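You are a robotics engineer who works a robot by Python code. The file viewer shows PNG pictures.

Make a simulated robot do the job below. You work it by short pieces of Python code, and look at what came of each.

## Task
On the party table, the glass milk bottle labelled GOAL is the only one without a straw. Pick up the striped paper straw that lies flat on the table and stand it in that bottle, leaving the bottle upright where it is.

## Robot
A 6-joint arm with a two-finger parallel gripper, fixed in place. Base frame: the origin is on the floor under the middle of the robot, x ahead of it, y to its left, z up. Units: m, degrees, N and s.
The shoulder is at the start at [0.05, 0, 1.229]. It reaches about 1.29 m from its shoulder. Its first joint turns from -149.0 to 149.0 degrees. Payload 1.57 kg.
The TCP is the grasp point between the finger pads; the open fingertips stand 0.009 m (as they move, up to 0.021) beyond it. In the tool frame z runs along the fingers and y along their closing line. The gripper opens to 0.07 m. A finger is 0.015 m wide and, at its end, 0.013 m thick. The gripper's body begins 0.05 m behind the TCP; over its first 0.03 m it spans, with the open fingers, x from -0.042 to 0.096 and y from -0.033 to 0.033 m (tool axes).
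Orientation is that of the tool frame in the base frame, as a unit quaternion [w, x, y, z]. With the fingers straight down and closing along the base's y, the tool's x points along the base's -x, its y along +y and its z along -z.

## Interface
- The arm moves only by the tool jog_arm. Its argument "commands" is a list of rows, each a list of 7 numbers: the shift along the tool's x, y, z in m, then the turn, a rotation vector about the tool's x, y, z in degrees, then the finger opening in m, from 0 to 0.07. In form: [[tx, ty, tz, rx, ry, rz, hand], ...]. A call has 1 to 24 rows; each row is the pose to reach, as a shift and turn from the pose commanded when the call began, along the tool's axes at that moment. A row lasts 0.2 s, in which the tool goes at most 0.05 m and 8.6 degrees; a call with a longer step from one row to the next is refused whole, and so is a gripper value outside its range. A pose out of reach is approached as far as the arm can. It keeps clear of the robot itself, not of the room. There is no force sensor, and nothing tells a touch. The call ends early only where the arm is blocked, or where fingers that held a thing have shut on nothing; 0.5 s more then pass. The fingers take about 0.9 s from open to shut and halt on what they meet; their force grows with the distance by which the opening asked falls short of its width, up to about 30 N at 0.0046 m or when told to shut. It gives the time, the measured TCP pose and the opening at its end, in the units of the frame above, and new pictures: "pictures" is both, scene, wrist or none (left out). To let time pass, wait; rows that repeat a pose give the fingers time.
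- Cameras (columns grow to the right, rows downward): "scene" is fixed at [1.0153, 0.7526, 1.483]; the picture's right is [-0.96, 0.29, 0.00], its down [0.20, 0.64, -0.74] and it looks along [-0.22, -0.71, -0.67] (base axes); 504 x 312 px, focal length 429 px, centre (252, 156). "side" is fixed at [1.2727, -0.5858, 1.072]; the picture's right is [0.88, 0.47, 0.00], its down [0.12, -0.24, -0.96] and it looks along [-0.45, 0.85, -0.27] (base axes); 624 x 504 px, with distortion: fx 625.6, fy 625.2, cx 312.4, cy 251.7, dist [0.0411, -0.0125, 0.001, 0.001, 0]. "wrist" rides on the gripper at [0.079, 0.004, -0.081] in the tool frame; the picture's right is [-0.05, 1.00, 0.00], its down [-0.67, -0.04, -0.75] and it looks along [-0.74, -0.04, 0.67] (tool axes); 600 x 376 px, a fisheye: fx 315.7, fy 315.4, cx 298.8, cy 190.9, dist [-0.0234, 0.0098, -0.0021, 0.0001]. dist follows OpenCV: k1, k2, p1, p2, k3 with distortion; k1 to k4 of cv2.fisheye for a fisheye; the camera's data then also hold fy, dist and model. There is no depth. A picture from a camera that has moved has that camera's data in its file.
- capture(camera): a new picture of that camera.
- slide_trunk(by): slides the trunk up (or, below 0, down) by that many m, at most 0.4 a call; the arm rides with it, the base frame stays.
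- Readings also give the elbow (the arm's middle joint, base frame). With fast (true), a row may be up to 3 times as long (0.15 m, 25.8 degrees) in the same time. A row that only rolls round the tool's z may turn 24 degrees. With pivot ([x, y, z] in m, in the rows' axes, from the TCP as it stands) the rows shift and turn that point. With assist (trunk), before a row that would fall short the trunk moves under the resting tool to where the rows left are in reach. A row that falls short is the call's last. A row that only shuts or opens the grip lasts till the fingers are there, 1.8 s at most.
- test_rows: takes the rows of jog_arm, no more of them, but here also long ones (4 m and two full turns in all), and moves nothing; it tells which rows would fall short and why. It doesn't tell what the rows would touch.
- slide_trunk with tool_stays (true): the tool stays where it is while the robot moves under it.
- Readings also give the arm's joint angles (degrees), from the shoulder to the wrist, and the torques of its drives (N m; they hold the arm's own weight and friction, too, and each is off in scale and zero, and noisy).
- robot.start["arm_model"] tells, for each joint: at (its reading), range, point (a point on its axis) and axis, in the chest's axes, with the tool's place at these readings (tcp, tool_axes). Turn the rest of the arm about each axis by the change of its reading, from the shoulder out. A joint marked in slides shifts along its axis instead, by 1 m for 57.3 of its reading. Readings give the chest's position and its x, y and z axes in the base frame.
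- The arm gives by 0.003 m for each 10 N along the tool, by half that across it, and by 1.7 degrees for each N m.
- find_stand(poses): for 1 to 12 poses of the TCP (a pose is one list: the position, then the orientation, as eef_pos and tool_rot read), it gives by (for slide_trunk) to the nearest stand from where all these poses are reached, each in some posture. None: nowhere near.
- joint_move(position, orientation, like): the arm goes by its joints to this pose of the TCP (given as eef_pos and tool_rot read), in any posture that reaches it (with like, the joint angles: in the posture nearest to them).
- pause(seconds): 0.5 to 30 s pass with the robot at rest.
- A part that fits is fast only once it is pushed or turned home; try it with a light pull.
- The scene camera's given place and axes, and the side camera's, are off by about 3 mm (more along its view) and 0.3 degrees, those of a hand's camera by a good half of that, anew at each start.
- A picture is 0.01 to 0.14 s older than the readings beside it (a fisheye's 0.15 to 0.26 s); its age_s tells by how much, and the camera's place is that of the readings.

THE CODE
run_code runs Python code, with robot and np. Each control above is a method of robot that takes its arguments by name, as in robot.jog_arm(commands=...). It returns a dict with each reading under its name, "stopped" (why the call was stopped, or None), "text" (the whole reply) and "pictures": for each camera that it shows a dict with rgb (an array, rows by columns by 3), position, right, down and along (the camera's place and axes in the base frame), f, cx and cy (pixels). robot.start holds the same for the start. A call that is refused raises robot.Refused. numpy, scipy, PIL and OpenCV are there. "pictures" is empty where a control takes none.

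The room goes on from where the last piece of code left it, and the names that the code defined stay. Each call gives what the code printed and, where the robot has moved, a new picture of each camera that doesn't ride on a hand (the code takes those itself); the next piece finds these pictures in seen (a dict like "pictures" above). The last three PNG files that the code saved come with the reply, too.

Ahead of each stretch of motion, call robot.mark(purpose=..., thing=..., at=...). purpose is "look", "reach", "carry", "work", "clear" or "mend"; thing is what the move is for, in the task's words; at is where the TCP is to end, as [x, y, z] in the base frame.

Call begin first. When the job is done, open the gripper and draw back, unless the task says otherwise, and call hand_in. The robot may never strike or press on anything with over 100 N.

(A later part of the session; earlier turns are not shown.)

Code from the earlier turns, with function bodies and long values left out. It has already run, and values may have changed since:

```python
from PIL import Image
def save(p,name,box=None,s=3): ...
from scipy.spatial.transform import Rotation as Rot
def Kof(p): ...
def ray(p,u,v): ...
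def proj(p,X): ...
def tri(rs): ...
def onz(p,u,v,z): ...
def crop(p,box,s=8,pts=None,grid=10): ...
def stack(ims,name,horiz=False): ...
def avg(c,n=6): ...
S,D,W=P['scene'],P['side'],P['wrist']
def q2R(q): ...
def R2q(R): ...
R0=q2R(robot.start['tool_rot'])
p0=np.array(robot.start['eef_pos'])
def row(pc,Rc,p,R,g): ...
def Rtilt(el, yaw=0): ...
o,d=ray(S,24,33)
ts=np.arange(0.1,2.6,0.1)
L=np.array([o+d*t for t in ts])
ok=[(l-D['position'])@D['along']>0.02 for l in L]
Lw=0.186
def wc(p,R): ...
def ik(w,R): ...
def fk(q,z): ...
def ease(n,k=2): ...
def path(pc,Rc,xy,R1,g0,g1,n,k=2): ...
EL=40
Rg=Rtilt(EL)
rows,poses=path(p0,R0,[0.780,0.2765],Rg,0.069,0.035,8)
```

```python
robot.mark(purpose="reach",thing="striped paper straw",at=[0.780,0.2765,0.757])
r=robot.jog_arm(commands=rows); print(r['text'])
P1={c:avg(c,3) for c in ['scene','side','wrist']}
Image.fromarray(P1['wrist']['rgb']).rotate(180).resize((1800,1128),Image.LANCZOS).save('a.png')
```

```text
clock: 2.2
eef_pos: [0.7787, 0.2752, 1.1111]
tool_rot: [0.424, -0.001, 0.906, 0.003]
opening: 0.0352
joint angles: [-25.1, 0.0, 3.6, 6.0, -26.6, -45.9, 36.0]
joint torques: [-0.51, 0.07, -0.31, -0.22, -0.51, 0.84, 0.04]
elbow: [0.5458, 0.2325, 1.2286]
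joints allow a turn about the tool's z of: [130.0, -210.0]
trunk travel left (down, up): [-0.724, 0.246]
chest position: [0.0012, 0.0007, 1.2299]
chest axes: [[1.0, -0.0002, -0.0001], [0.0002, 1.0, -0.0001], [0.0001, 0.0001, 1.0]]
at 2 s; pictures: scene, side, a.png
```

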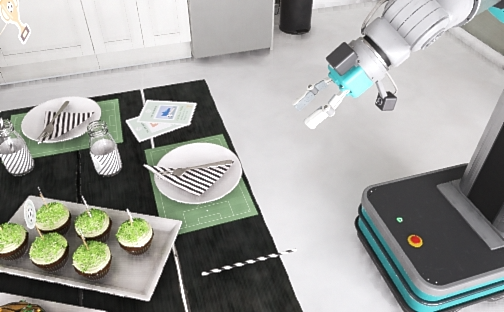

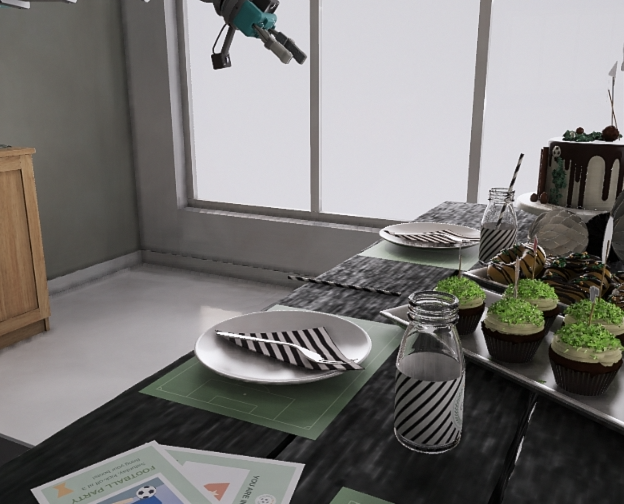

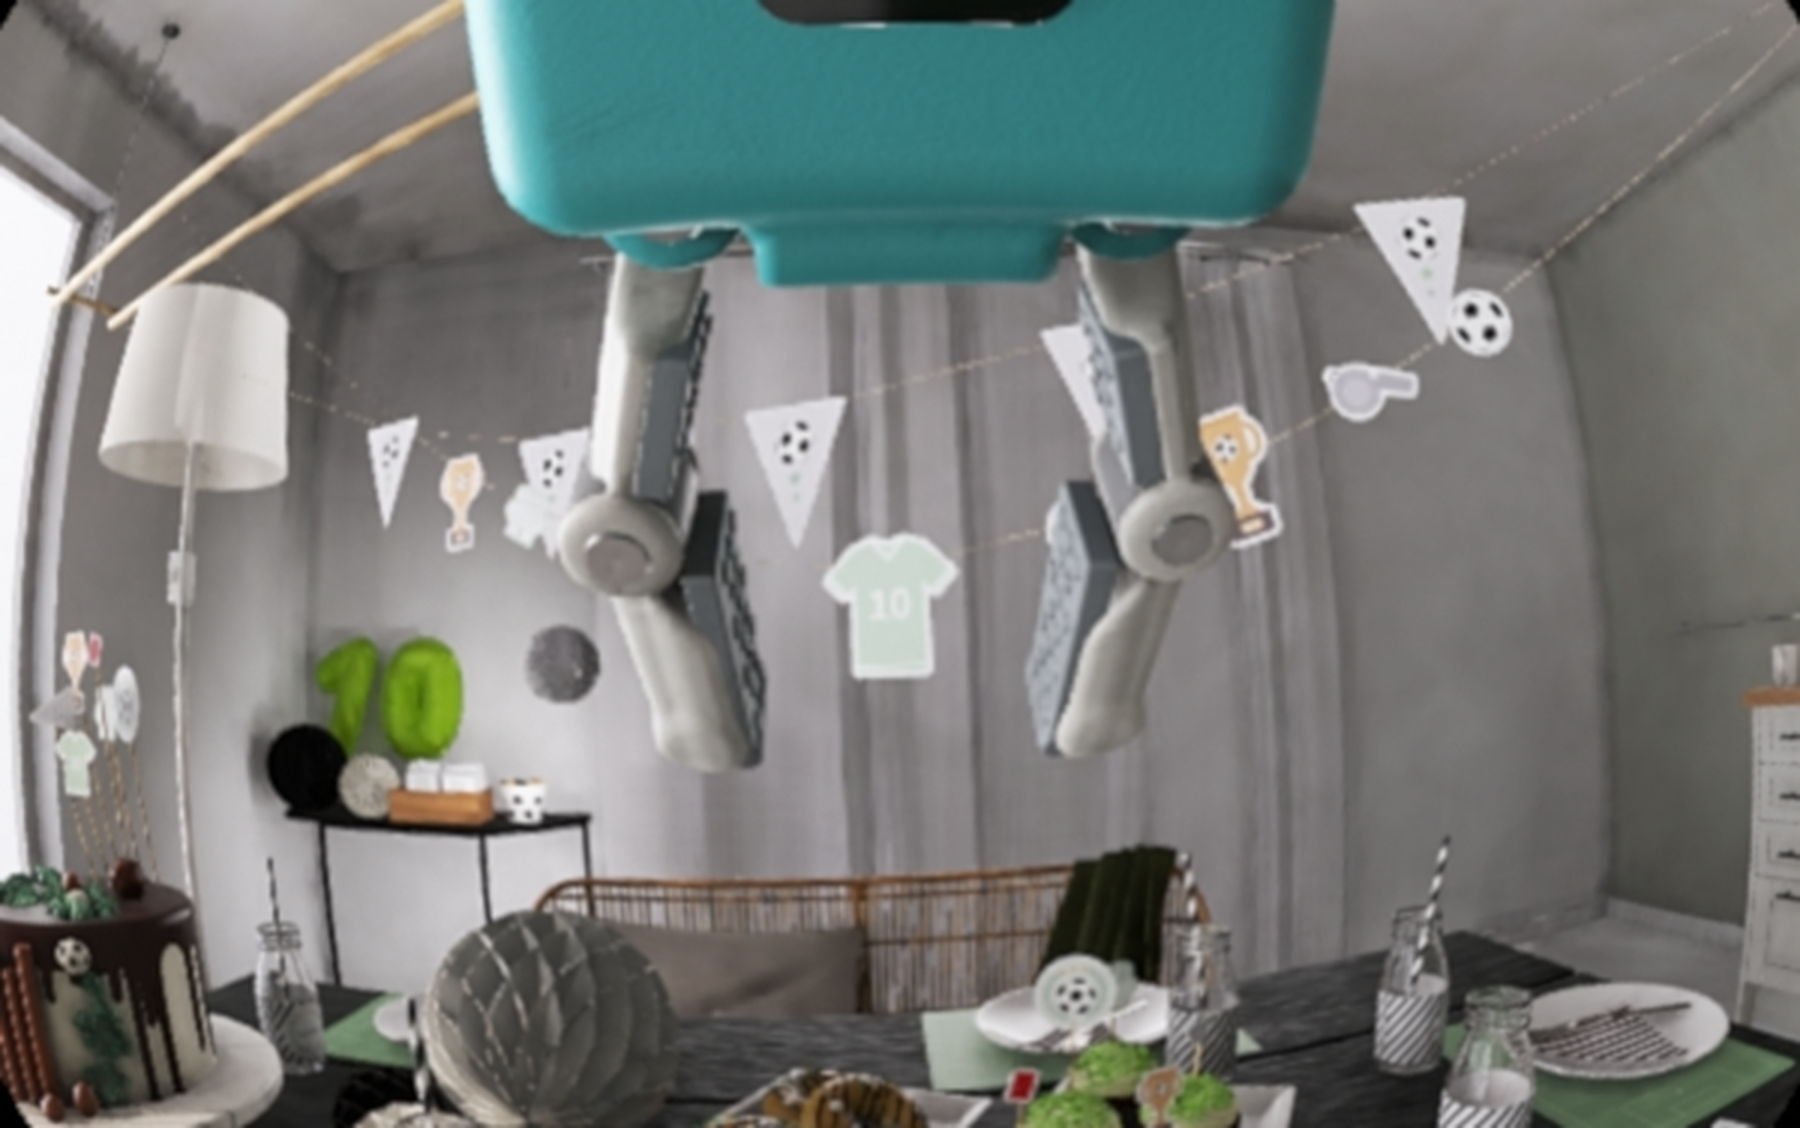

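```python
W1=P1['wrist']
def un(x,y): return 599-(x/3-.5),375-(y/3-.5)
print('trophy base',tri([ray(S,24.3,33),ray(W1,*un(1254,526))]))
print('trophy ball',tri([ray(S,9.5,6.5),ray(W1,*un(1226,447))]))
print('mouth',tri([ray(S,96.2,125.5),ray(D,433.2,299),ray(W1,*un(1499,995))]))
p=np.array(r['eef_pos']);R=q2R(r['tool_rot'])
def fpts(p,R,g,zt=0.02): return np.array([p]+[p+R.apply([sx*0.0075,sy*g/2,z]) for sx in(-1,1) for sy in (-1,1) for z in (0,zt)])
F=fpts(p,R,0.0352)
stack([crop(P1['scene'],(285,70,360,140),10,proj(S,F)),crop(P1['side'],(250,10,320,80),10,proj(D,F))],'a.png',True)
crop(W1,(170,90,430,260),5,proj(W1,F),20).save('b.png')
```

```text
trophy base (array([1.16933241, 0.05721838, 1.18049298]), [0.0002, 0.0002])
trophy ball (array([1.17267236, 0.06853196, 1.2279278 ]), [0.0007, 0.0007])
mouth (array([ 1.12569263, -0.08204288,  0.88600154]), [0.0009, 0.001, 0.0013])
at 2 s; pictures: a.png, b.png
```

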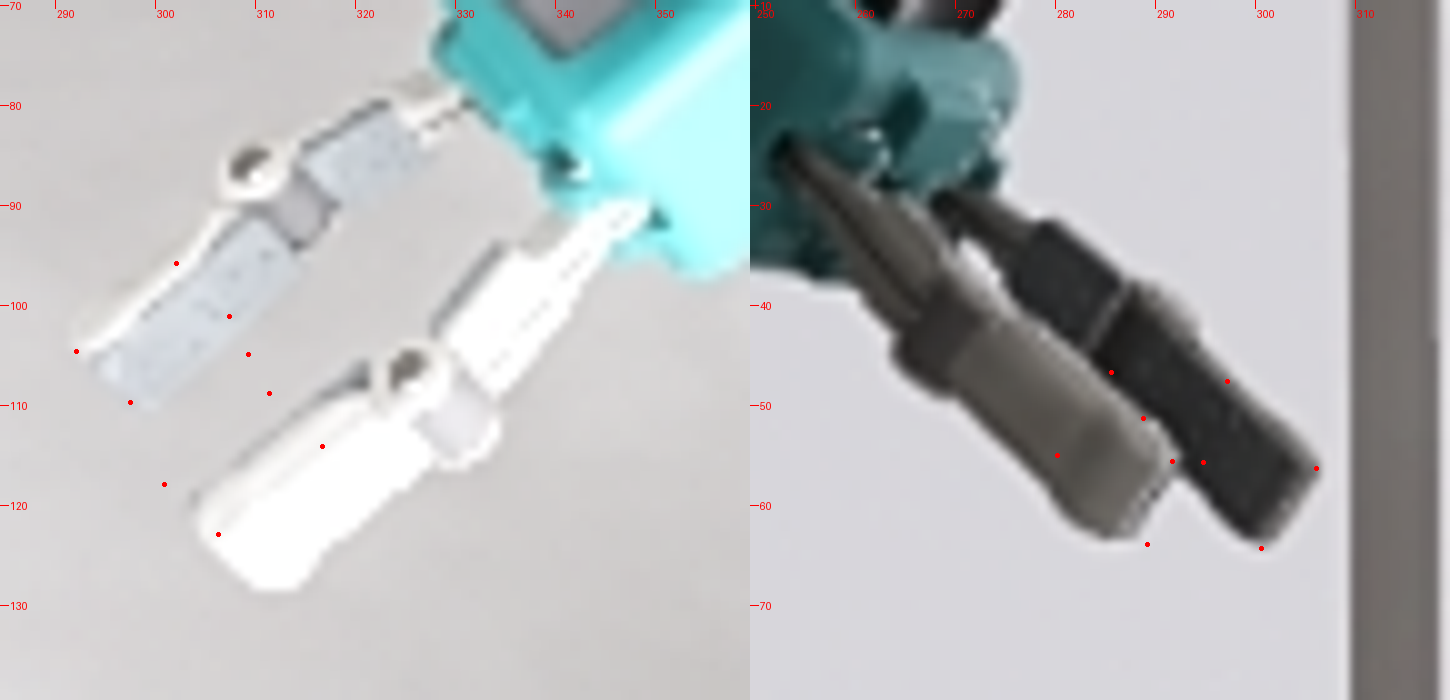

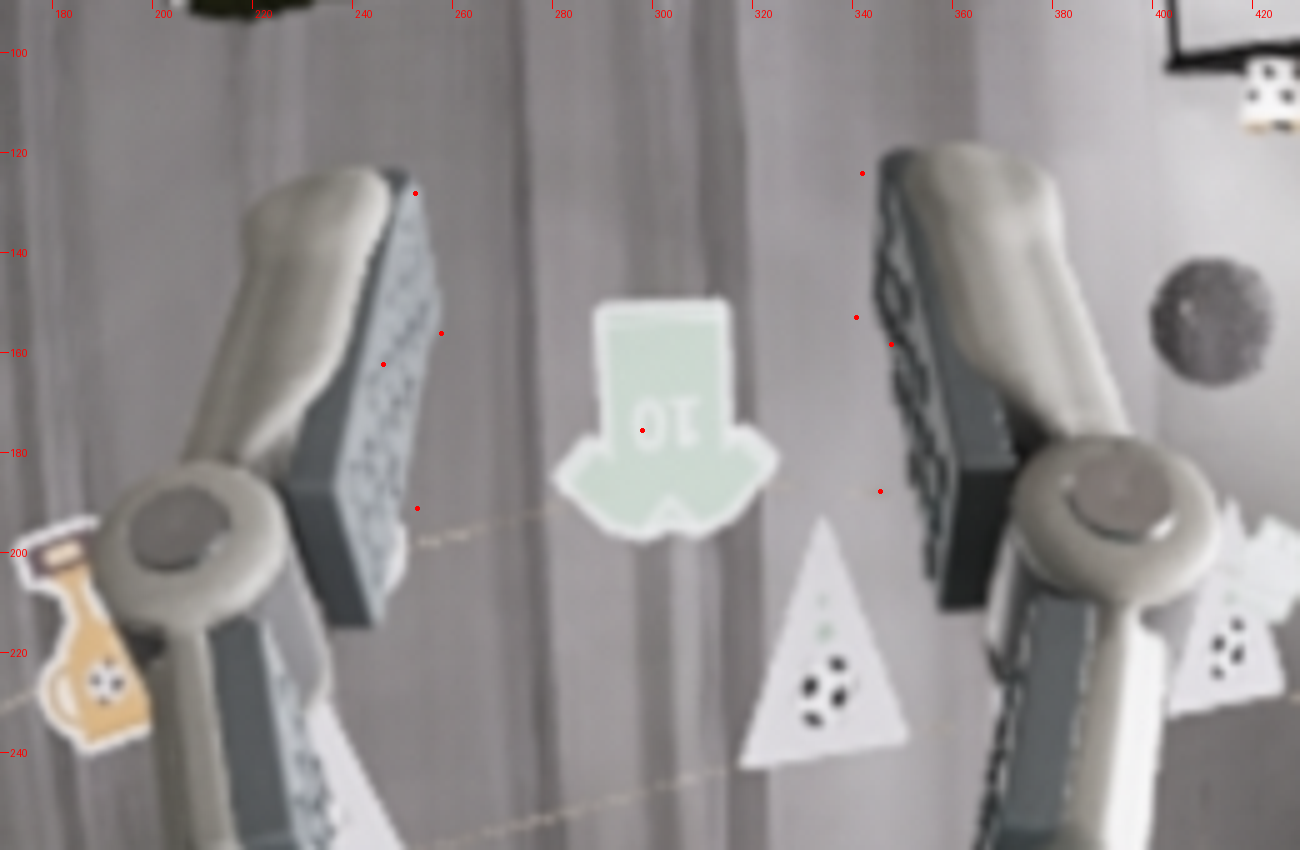

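```python
r=robot.slide_trunk(by=-0.354); print(r['text'])
P2={c:avg(c,3) for c in ['scene','side','wrist']}
Image.fromarray(P2['wrist']['rgb']).rotate(180).resize((1800,1128),Image.LANCZOS).save('b.png')
p=np.array(r['eef_pos']);R=q2R(r['tool_rot']);F=fpts(p,R,0.0352)
stack([crop(P2['scene'],(255,210,330,280),10,proj(S,F)),crop(P2['side'],(255,235,335,305),10,proj(D,F))],'a.png',True)
```

```text
clock: 6.7
eef_pos: [0.7784, 0.2763, 0.7559]
tool_rot: [0.422, -0.001, 0.907, 0.003]
opening: 0.0352
joint angles: [-25.2, 0.0, 3.6, 6.0, -26.6, -45.9, 36.1]
joint torques: [0.4, 0.09, 0.07, 0.17, -0.33, 0.74, -0.05]
elbow: [0.544, 0.2322, 0.8729]
trunk travel left (down, up): [-0.37, 0.6]
chest position: [-0.0008, -0.0005, 0.8754]
chest axes: [[1.0, -0.0002, -0.0001], [0.0002, 1.0, 0.0], [0.0001, 0.0, 1.0]]
at 7 s; pictures: scene, side, b.png, a.png
```

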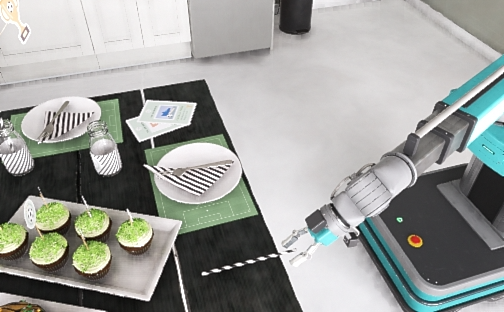

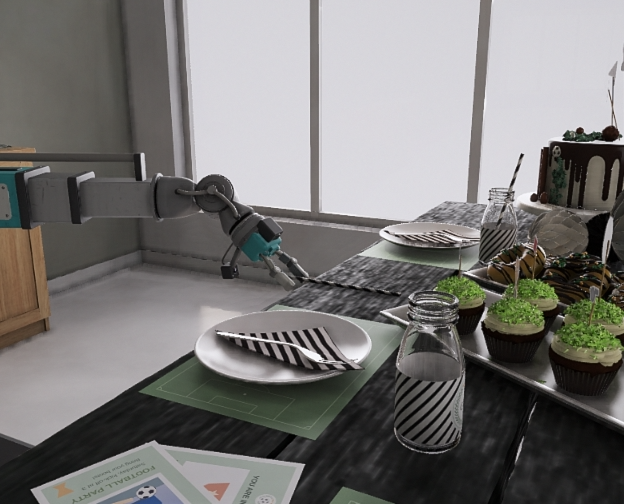

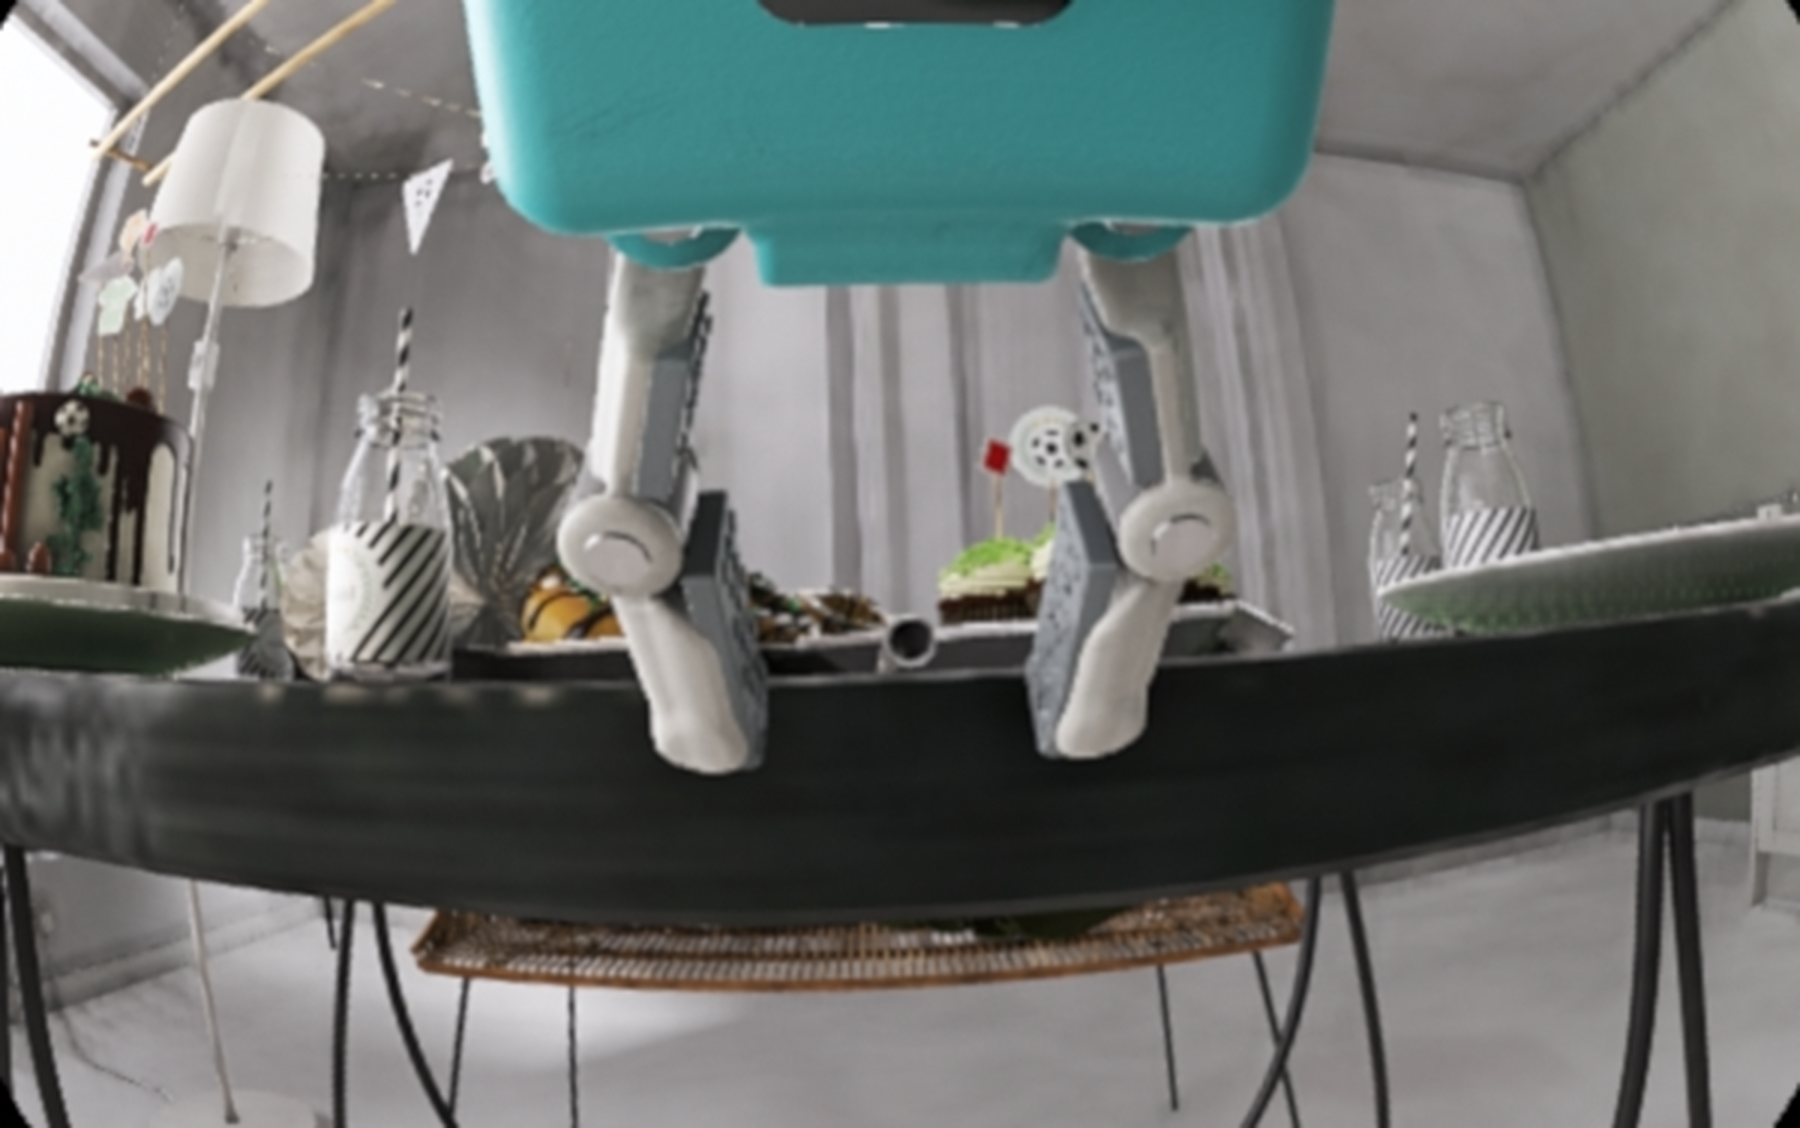

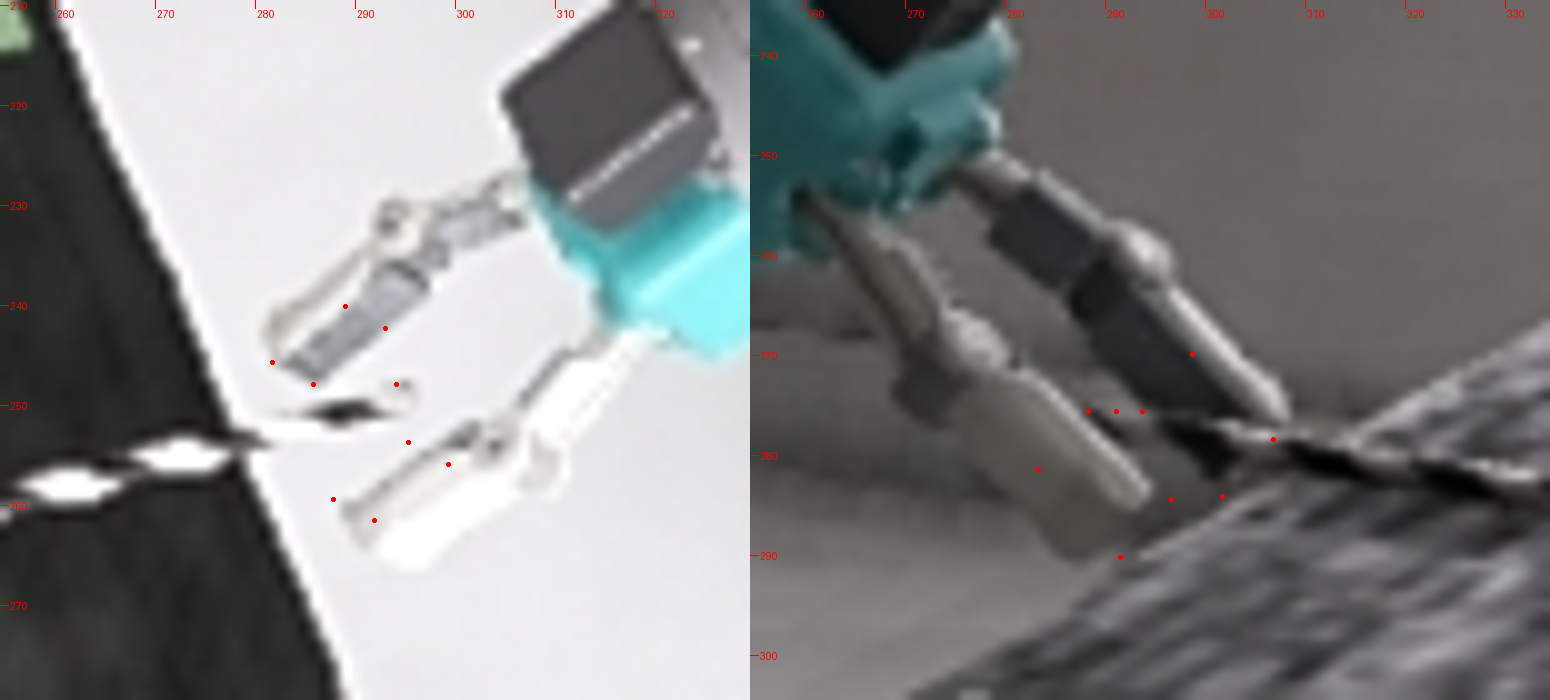

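```python
G=0.003
r=robot.jog_arm(commands=[[0,0,0,0,0,0,G]]); print(r['text'])
P3={c:avg(c,3) for c in ['scene','side','wrist']}
crop(P3['wrist'],(200,90,400,290),4,None,20).rotate(180).save('b.png')
stack([crop(P3['scene'],(190,215,330,285),9),crop(P3['side'],(265,240,405,305),9)],'a.png')
W2=P2['wrist']
print('pennant far',tri([ray(W1,*un(386,528)),ray(W2,*un(415,254))]))
print('lamp',tri([ray(W1,*un(181,575)),ray(W2,*un(204,362))]))
print('ball topper',tri([ray(W1,*un(1076,996)),ray(W2,*un(1049,447)),ray(S,30,214)]))
print('red topper',tri([ray(W1,*un(1021,1086)),ray(W2,*un(996,457))]))
def onx(p,u,v,x):
    o,d=ray(p,u,v); return o+d*(x-o[0])/d[0]
for n,a in dict(shirt=(890,680),whistle=(1360,420),whistleR=(1418,385),ball=(1480,355),pen1=(1443,345),pen2=(1100,460),pen3=(797,548),s=(1300,428),s2=(1700,115)).items():
    print(n,onx(W1,*un(*a),1.17).round(3),onx(W1,*un(*a),1.10).round(3))
```

```text
clock: 7.9
eef_pos: [0.7784, 0.2763, 0.7558]
tool_rot: [0.422, -0.001, 0.907, 0.003]
opening: 0.0057
joint angles: [-25.2, 0.0, 3.6, 6.0, -26.5, -46.0, 36.0]
joint torques: [-0.11, 0.11, -0.26, -0.19, -0.42, 0.81, 0.0]
elbow: [0.5467, 0.2288, 0.8736]
joints allow a turn about the tool's z of: [130.0, -210.0]
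trunk travel left (down, up): [-0.37, 0.6]
chest position: [-0.0008, -0.0005, 0.8755]
chest axes: [[1.0, -0.0002, -0.0001], [0.0002, 1.0, 0.0], [0.0001, 0.0, 1.0]]
pennant far (array([1.66254239, 0.84408977, 1.29848053]), [0.0019, 0.0019])
lamp (array([1.87182653, 1.37429045, 1.28571203]), [0.0013, 0.0013])
ball topper (array([1.24695717, 0.15942066, 0.89400735]), [0.0003, 0.0004, 0.0004])
red topper (array([1.16694128, 0.20674973, 0.86896848]), [0.0008, 0.0008])
shirt [1.17  0.27  1.105] [1.1   0.271 1.105]
whistle [ 1.17  -0.026  1.245] [1.1   0.016 1.225]
whistleR [ 1.17  -0.076  1.269] [ 1.1   -0.027  1.246]
ball [ 1.17  -0.136  1.293] [ 1.1   -0.078  1.266]
pen1 [ 1.17  -0.104  1.298] [ 1.1   -0.051  1.271]
pen2 [1.17  0.147 1.221] [1.1   0.165 1.205]
pen3 [1.17  0.317 1.178] [1.1   0.312 1.167]
s [1.17  0.018 1.239] [1.1   0.054 1.22 ]
s2 [ 1.17  -0.532  1.571] [ 1.1   -0.419  1.506]
at 8 s; pictures: scene, side, b.png, a.png
```

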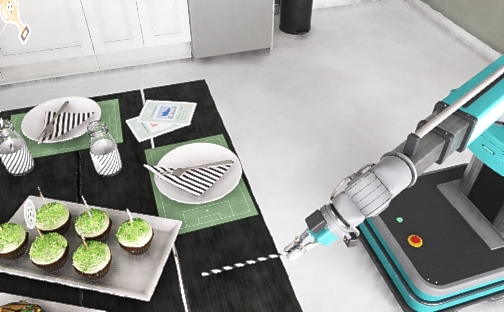

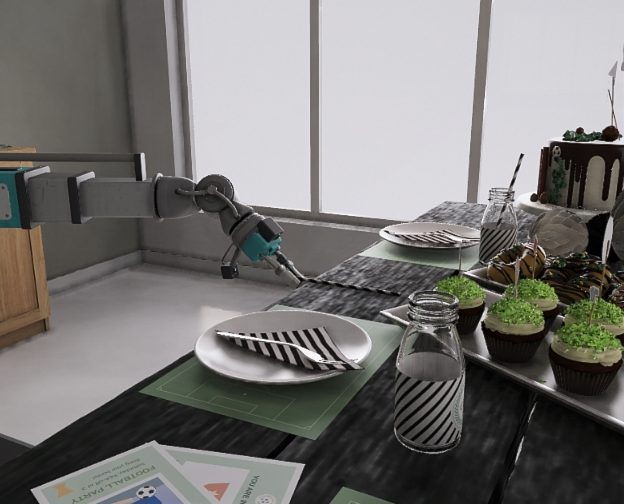

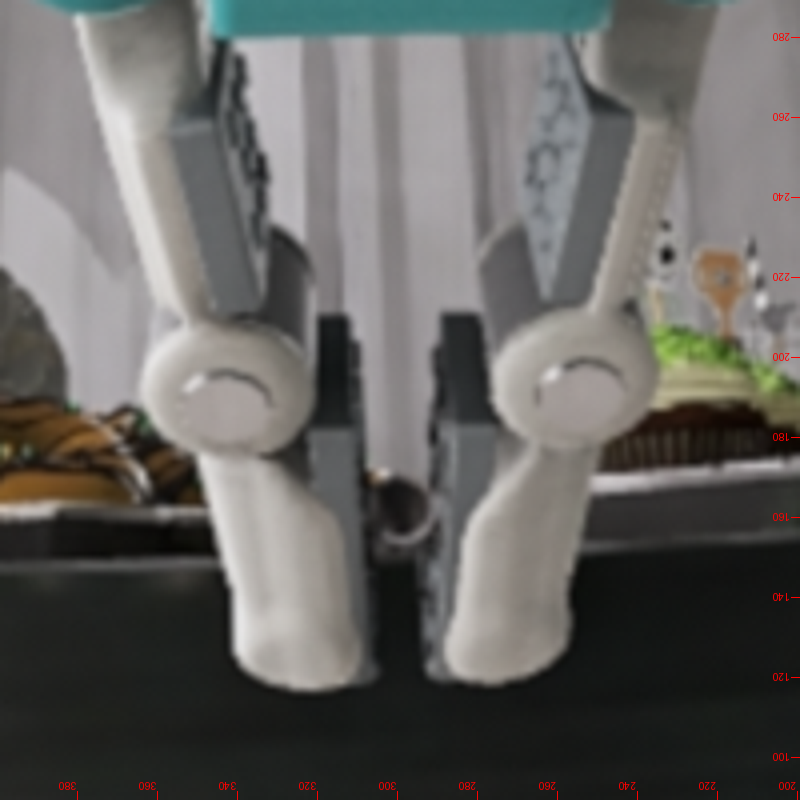

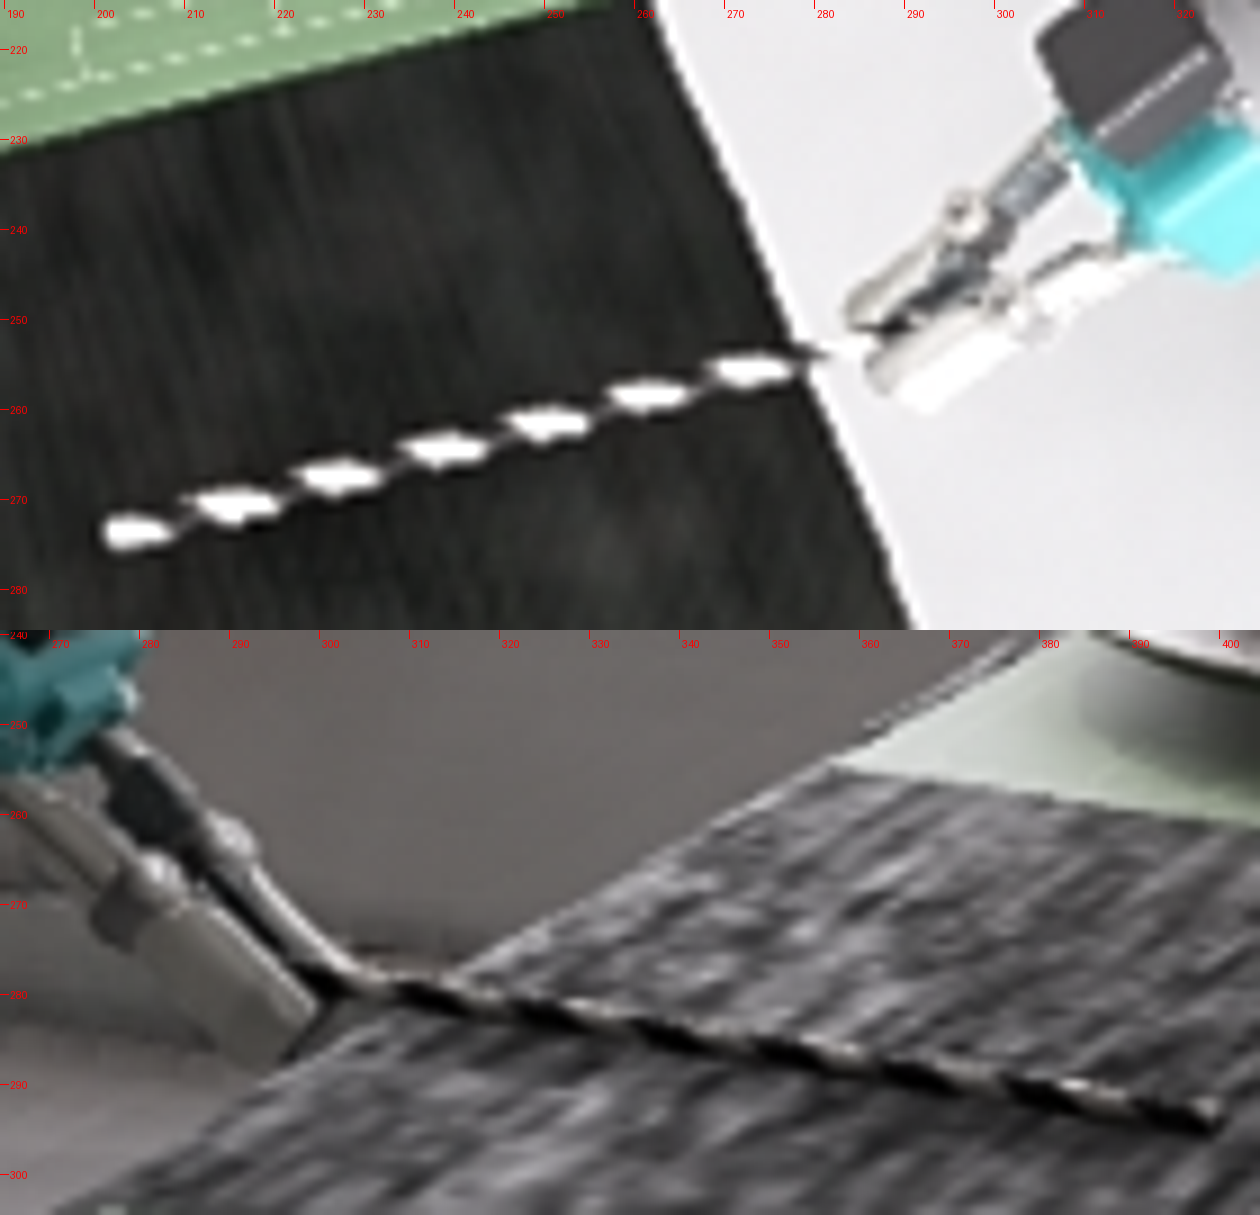

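```python
T2,e=tri([ray(W1,*un(460,538)),ray(W2,*un(492,172))]);print(T2,e)
T1=np.array([1.171,0.062,1.18]); dd=(T2-T1)[:2]; dd/=np.linalg.norm(dd); nn=np.array([dd[1],-dd[0],0])
def onG(p,u,v):
    o,d=ray(p,u,v); return o+d*((T1-o)@nn)/(d@nn)
GP={}
for n,a in dict(shirt=(890,680),shirtR=(935,675),ball0=(1075,560),tb=(1280,540),whistle=(1360,420),whistleR=(1418,395),ball=(1480,355),ballR=(1511,322),s=(1300,428),s1=(1600,210),s2=(1700,115),s0=(1000,540)).items():
    GP[n]=onG(W1,*un(*a)); print(n,GP[n].round(3),proj(S,GP[n]).round(),proj(D,GP[n]).round())
print('scene string',onG(S,0,33),onG(S,6,24))
pg=np.array(r['eef_pos']); Rg_m=q2R(r['tool_rot'])
tipT=Rg_m.inv().apply(np.array([0.9712,0.277,0.753])-pg); topT=Rg_m.inv().apply(np.array([0.773,0.2763,0.7525])-pg)
print(tipT,topT)
M=np.array([1.1257,-0.082,0.886])
def Rplace(az,lean): return Rtilt(90-EL-lean,az)*Rot.from_euler('z',180,degrees=True)
for az in [10,20,30,45]:
  for lean in [20,0]:
    R=Rplace(az,lean); p=M+[0,0,0.025]-R.apply(tipT); w=wc(p,R)
    print(az,lean,p.round(3),w.round(3),ik(w,R).round(2),'cam',(p+R.apply([0.079,0,-0.081])).round(3),np.degrees((Rg.inv()*R).magnitude()).round())
```

```text
[1.40614518 0.62501125 1.23539628] [0.0003, 0.0003]
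shirt [1.257 0.268 1.106] [[-43. 170.]] [[649.  45.]]
shirtR [1.246 0.241 1.108] [[-30. 153.]] [[637.  43.]]
ball0 [1.211 0.157 1.171] [[-11.  75.]] [[604. -26.]]
tb [1.163 0.044 1.171] [[31. 34.]] [[535. -39.]]
whistle [ 1.141 -0.009  1.237] [[ 34. -21.]] [[ 504. -138.]]
whistleR [ 1.127 -0.044  1.248] [[ 43. -37.]] [[ 476. -166.]]
ball [ 1.109 -0.086  1.269] [[ 51. -59.]] [[ 439. -216.]]
ballR [ 1.099 -0.109  1.289] [[ 54. -76.]] [[ 416. -261.]]
s [1.156 0.026 1.235] [[ 23. -11.]] [[ 530. -127.]]
s1 [ 1.066 -0.189  1.361] [[  63. -135.]] [[ 317. -470.]]
s2 [ 1.022 -0.294  1.433] [[  78. -194.]] [[ 111. -812.]]
s0 [1.228 0.198 1.187] [[-36.  83.]] [[628. -39.]]
scene string [1.18928688 0.10578452 1.2058154 ] [1.18175692 0.08775544 1.21019529]
[-0.12203906 -0.00015017  0.14928703] [ 6.00243059e-03  8.28884139e-06 -2.00518285e-03]
10 20 [ 1.058 -0.094  1.091] [ 0.9   -0.122  1.184] [  8.17   0.86  28.37 -34.63 146.72] cam [ 1.028 -0.099  1.2  ] 174.0
10 0 [ 1.123 -0.083  1.104] [ 1.006 -0.103  1.246] [  6.17   0.96  13.15 -51.88 159.26] cam [ 1.132 -0.081  1.217] 173.0
20 20 [ 1.062 -0.105  1.091] [ 0.91  -0.161  1.184] [ 10.57   0.88  41.38 -41.79 130.24] cam [ 1.033 -0.116  1.2  ] 169.0
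20 0 [ 1.123 -0.083  1.104] [ 1.011 -0.124  1.246] [  7.34   0.97  21.08 -55.18 145.98] cam [ 1.131 -0.08   1.217] 166.0
30 20 [ 1.067 -0.116  1.091] [ 0.927 -0.197  1.184] [ 12.65   0.9   49.56 -50.43 118.5 ] cam [ 1.04  -0.132  1.2  ] 163.0
30 0 [ 1.124 -0.083  1.104] [ 1.02  -0.143  1.246] [  8.39   0.98  27.53 -59.75 134.03] cam [ 1.131 -0.079  1.217] 159.0
45 20 [ 1.078 -0.13   1.091] [ 0.964 -0.244  1.184] [ 14.97   0.95  56.3  -64.32 106.12] cam [ 1.056 -0.152  1.2  ] 155.0
45 0 [ 1.124 -0.084  1.104] [ 1.04  -0.168  1.246] [  9.66   1.    34.39 -68.17 118.51] cam [ 1.13  -0.078  1.217] 149.0
at 8 s; pictures: none, as the robot has not moved
```

```python
AZ=20; R1=Rplace(AZ,20); p1=M+[0,0,0.025]-R1.apply(tipT)
robot.mark(purpose="carry",thing="striped paper straw",at=[float(v) for v in p1])
r=robot.slide_trunk(by=0.307); print(r['text'])
P4={c:avg(c,3) for c in ['scene','side','wrist']}
p=np.array(r['eef_pos']);R=q2R(r['tool_rot']);E=np.array([p+R.apply(tipT),p+R.apply(topT)])
print(proj(S,E),proj(D,E))
stack([crop(P4['scene'],(165,100,325,175),8,proj(S,E)),crop(P4['side'],(260,55,420,115),8,proj(D,E))],'a.png')
crop(P4['wrist'],(200,90,400,290),4,None,20).rotate(180).save('b.png')
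rows,poses=path(p,Rg,p1[:2],R1,G,G,24,3)
for a,b in poses: print(a.round(3),'tip',(a+b.apply(tipT)).round(3),ik(wc(a,b),b).round(2))
print(robot.test_rows(commands=rows)['text'])
```

```text
clock: 11.9
eef_pos: [0.7792, 0.2756, 1.0629]
tool_rot: [0.424, -0.002, 0.906, 0.0]
opening: 0.0057
joint angles: [-25.2, 0.0, 3.6, 6.0, -27.0, -46.0, 36.1]
joint torques: [-0.12, 0.09, -0.22, -0.36, -0.49, 0.9, 0.02]
elbow: [0.5449, 0.232, 1.1825]
trunk travel left (down, up): [-0.677, 0.293]
chest position: [0.0013, 0.0001, 1.1833]
chest axes: [[1.0, -0.0001, -0.0001], [0.0001, 1.0, -0.0001], [0.0001, 0.0001, 1.0]]
[[184.77978898 155.80391942]
 [309.40981078 131.42038283]] [[410.1281303   86.4190338 ]
 [286.51145425  86.79057899]]
[0.782 0.271 1.062] tip [0.975 0.267 1.059] [-24.62   0.65 -25.98 -45.99  37.17]
[0.787 0.262 1.061] tip [0.98  0.251 1.055] [-23.55   0.65 -24.16 -45.77  39.17]
[0.795 0.248 1.059] tip [0.987 0.226 1.049] [-21.96   0.65 -21.39 -45.47  42.11]
[0.806 0.231 1.057] tip [0.995 0.195 1.04 ] [-19.86   0.66 -17.61 -45.11  45.96]
[0.817 0.214 1.055] tip [1.002 0.165 1.029] [-17.79   0.66 -13.75 -44.81  49.74]
[0.829 0.197 1.054] tip [1.009 0.138 1.018] [-15.76   0.67  -9.85 -44.57  53.49]
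[0.841 0.18  1.053] tip [1.015 0.111 1.007] [-13.77   0.68  -5.94 -44.37  57.23]
[0.853 0.163 1.053] tip [1.02  0.087 0.995] [-11.83   0.69  -2.03 -44.23  60.99]
[0.865 0.147 1.053] tip [1.025 0.065 0.983] [ -9.93   0.69   1.84 -44.14  64.81]
[0.878 0.13  1.054] tip [1.029 0.045 0.971] [ -8.08   0.7    5.65 -44.08  68.7 ]
[0.891 0.114 1.055] tip [1.034 0.027 0.959] [ -6.29   0.71   9.37 -44.04  72.7 ]
[0.905 0.097 1.057] tip [1.038 0.01  0.948] [ -4.54   0.73  13.   -44.01  76.82]
[0.918 0.08  1.059] tip [ 1.043 -0.004  0.938] [ -2.86   0.74  16.5  -43.98  81.08]
[0.933 0.063 1.061] tip [ 1.048 -0.016  0.929] [ -1.22   0.75  19.87 -43.94  85.49]
[0.947 0.045 1.064] tip [ 1.054 -0.027  0.921] [  0.36   0.76  23.09 -43.87  90.07]
[0.962 0.027 1.067] tip [ 1.06  -0.037  0.914] [  1.89   0.78  26.15 -43.76  94.81]
[0.977 0.008 1.07 ] tip [ 1.067 -0.045  0.909] [  3.36   0.79  29.04 -43.62  99.74]
[ 0.992 -0.011  1.074] tip [ 1.076 -0.053  0.905] [  4.79   0.8   31.74 -43.41 104.84]
[ 1.007 -0.031  1.077] tip [ 1.085 -0.06   0.903] [  6.16   0.82  34.26 -43.16 110.14]
[ 1.023 -0.052  1.081] tip [ 1.095 -0.066  0.903] [  7.48   0.83  36.57 -42.84 115.63]
[ 1.038 -0.073  1.084] tip [ 1.106 -0.072  0.904] [  8.75   0.85  38.66 -42.46 121.32]
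[ 1.05  -0.089  1.087] tip [ 1.116 -0.077  0.906] [  9.68   0.86  40.09 -42.14 125.72]
[ 1.058 -0.1    1.089] tip [ 1.122 -0.08   0.908] [ 10.28   0.87  40.96 -41.91 128.72]
[ 1.062 -0.105  1.089] tip [ 1.126 -0.082  0.909] [ 10.57   0.88  41.38 -41.79 130.24]
every row is in reach
at 12 s; pictures: scene, side, a.png, b.png
```

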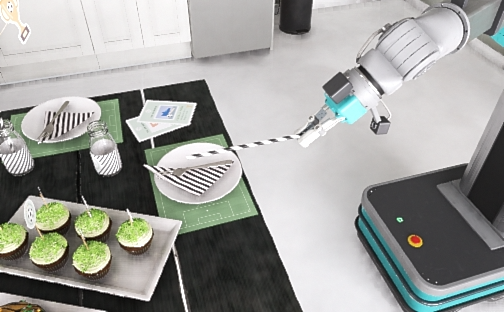

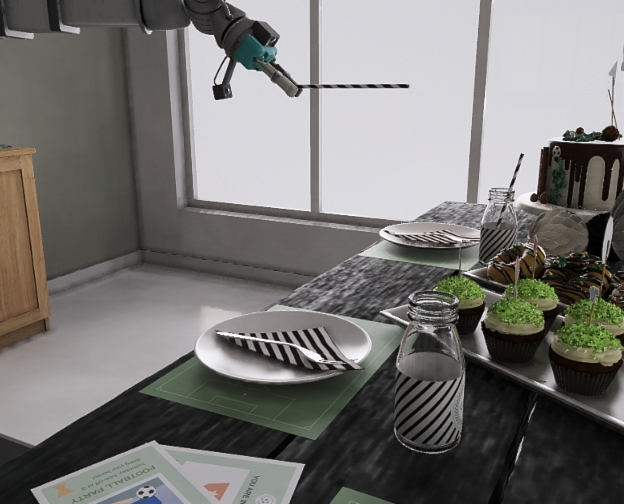

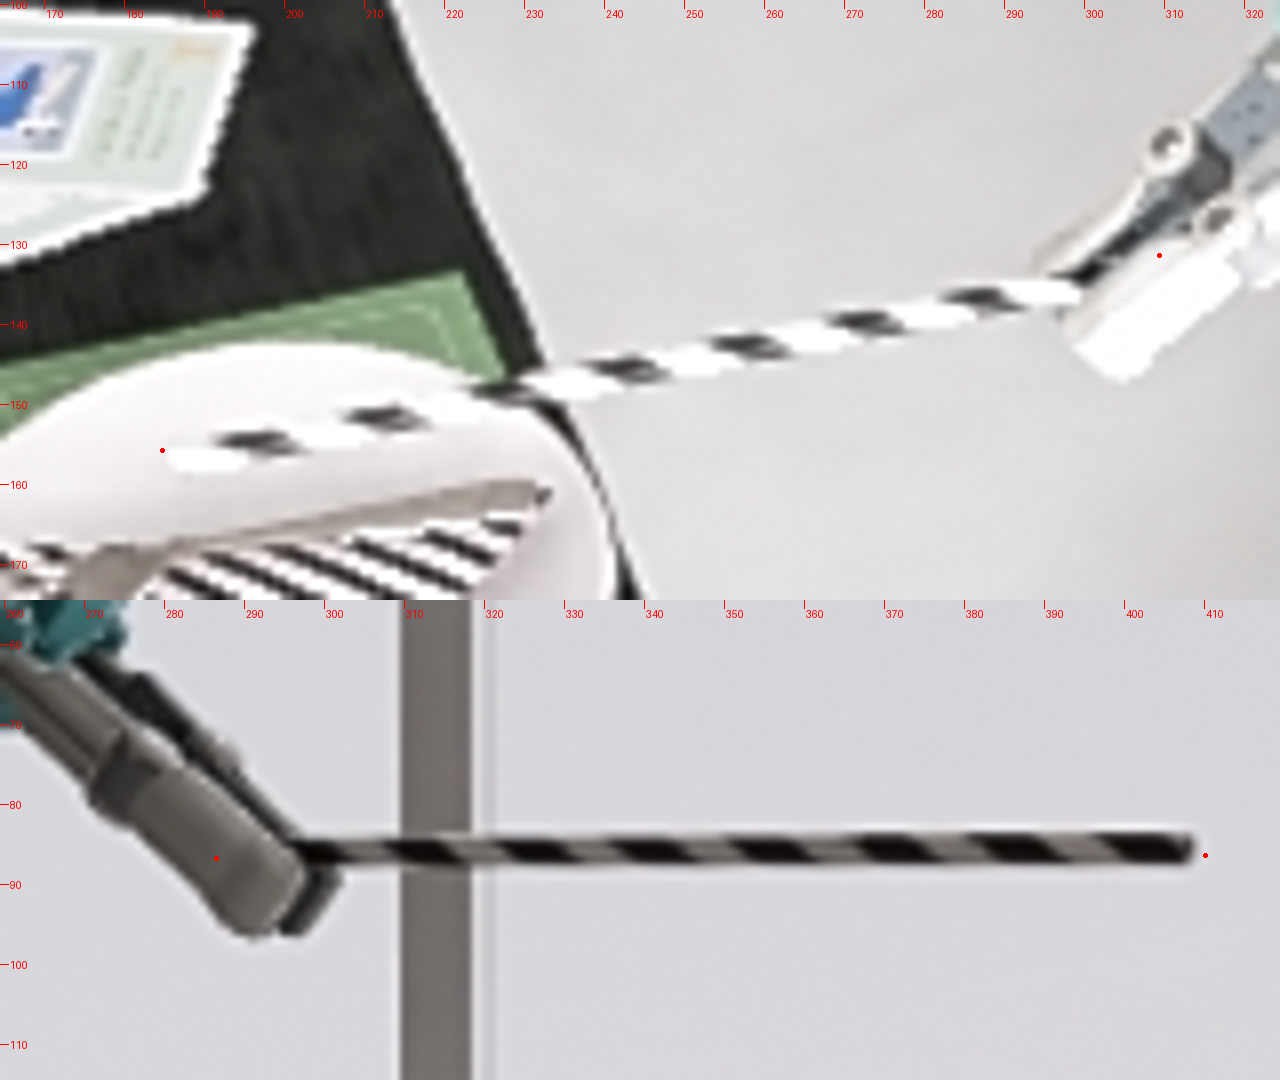

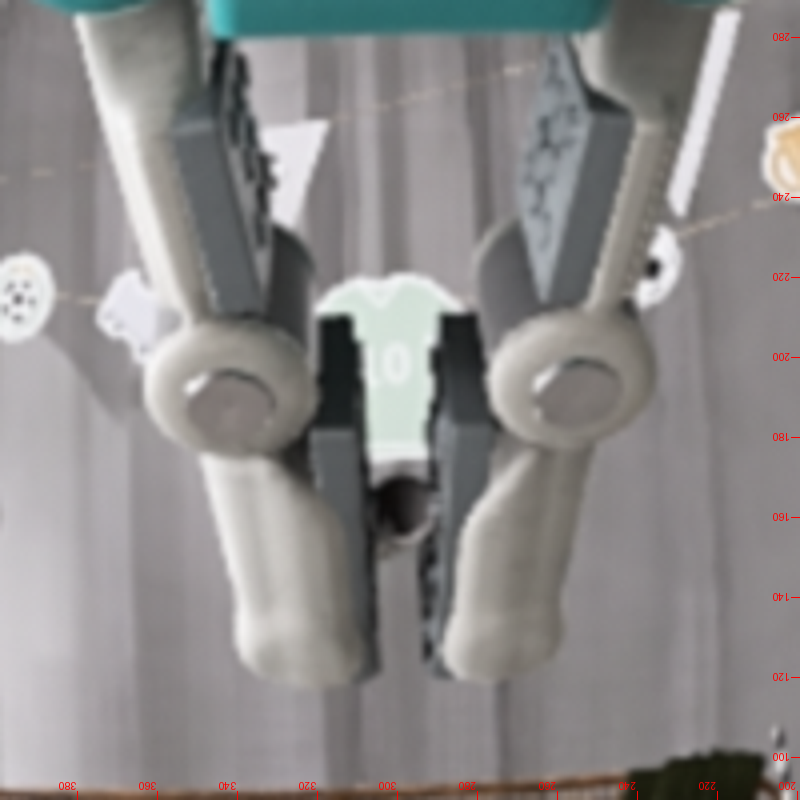

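```python
r=robot.jog_arm(commands=rows); print(r['text'])
P5={c:avg(c,4) for c in ['scene','side','wrist']}
p=np.array(r['eef_pos']);R=q2R(r['tool_rot']);E=np.array([p+R.apply(tipT),p+R.apply(topT)])
ring=np.array([M+0.022*np.array([np.cos(t),np.sin(t),0]) for t in np.arange(12)*np.pi/6]); E2=np.r_[E,ring]
print(E,proj(S,E),proj(D,E))
stack([crop(P5['scene'],(65,20,135,150),8,proj(S,E2)),crop(P5['side'],(385,200,475,330),8,proj(D,E2))],'a.png',True)
crop(P5['wrist'],(200,90,400,290),4,proj(P5['wrist'],E2),20).save('b.png')
```

```text
clock: 17.2
eef_pos: [1.0588, -0.1048, 1.0897]
tool_rot: [-0.086, 0.852, 0.148, 0.494]
opening: 0.0057
joint angles: [10.5, 0.0, 10.1, 12.3, 41.5, -41.5, 130.3]
joint torques: [-0.66, 0.11, -0.22, -0.2, 0.56, 0.85, -0.06]
elbow: [0.8068, -0.1423, 1.1833]
joints allow a turn about the tool's z of: [40.0, -300.0]
trunk travel left (down, up): [-0.677, 0.293]
chest position: [0.0013, -0.0, 1.1836]
chest axes: [[1.0, -0.0001, -0.0002], [0.0001, 1.0, 0.0], [0.0002, 0.0, 1.0]]
[[ 1.12362845 -0.08134232  0.90962452]
 [ 1.05997211 -0.10439079  1.09590554]] [[ 94.92395318 116.86726176]
 [104.62072037  29.79146064]] [[432.23365213 273.70834037]
 [358.00947956  46.97283847]]
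at 17 s; pictures: scene, side, a.png, b.png
```

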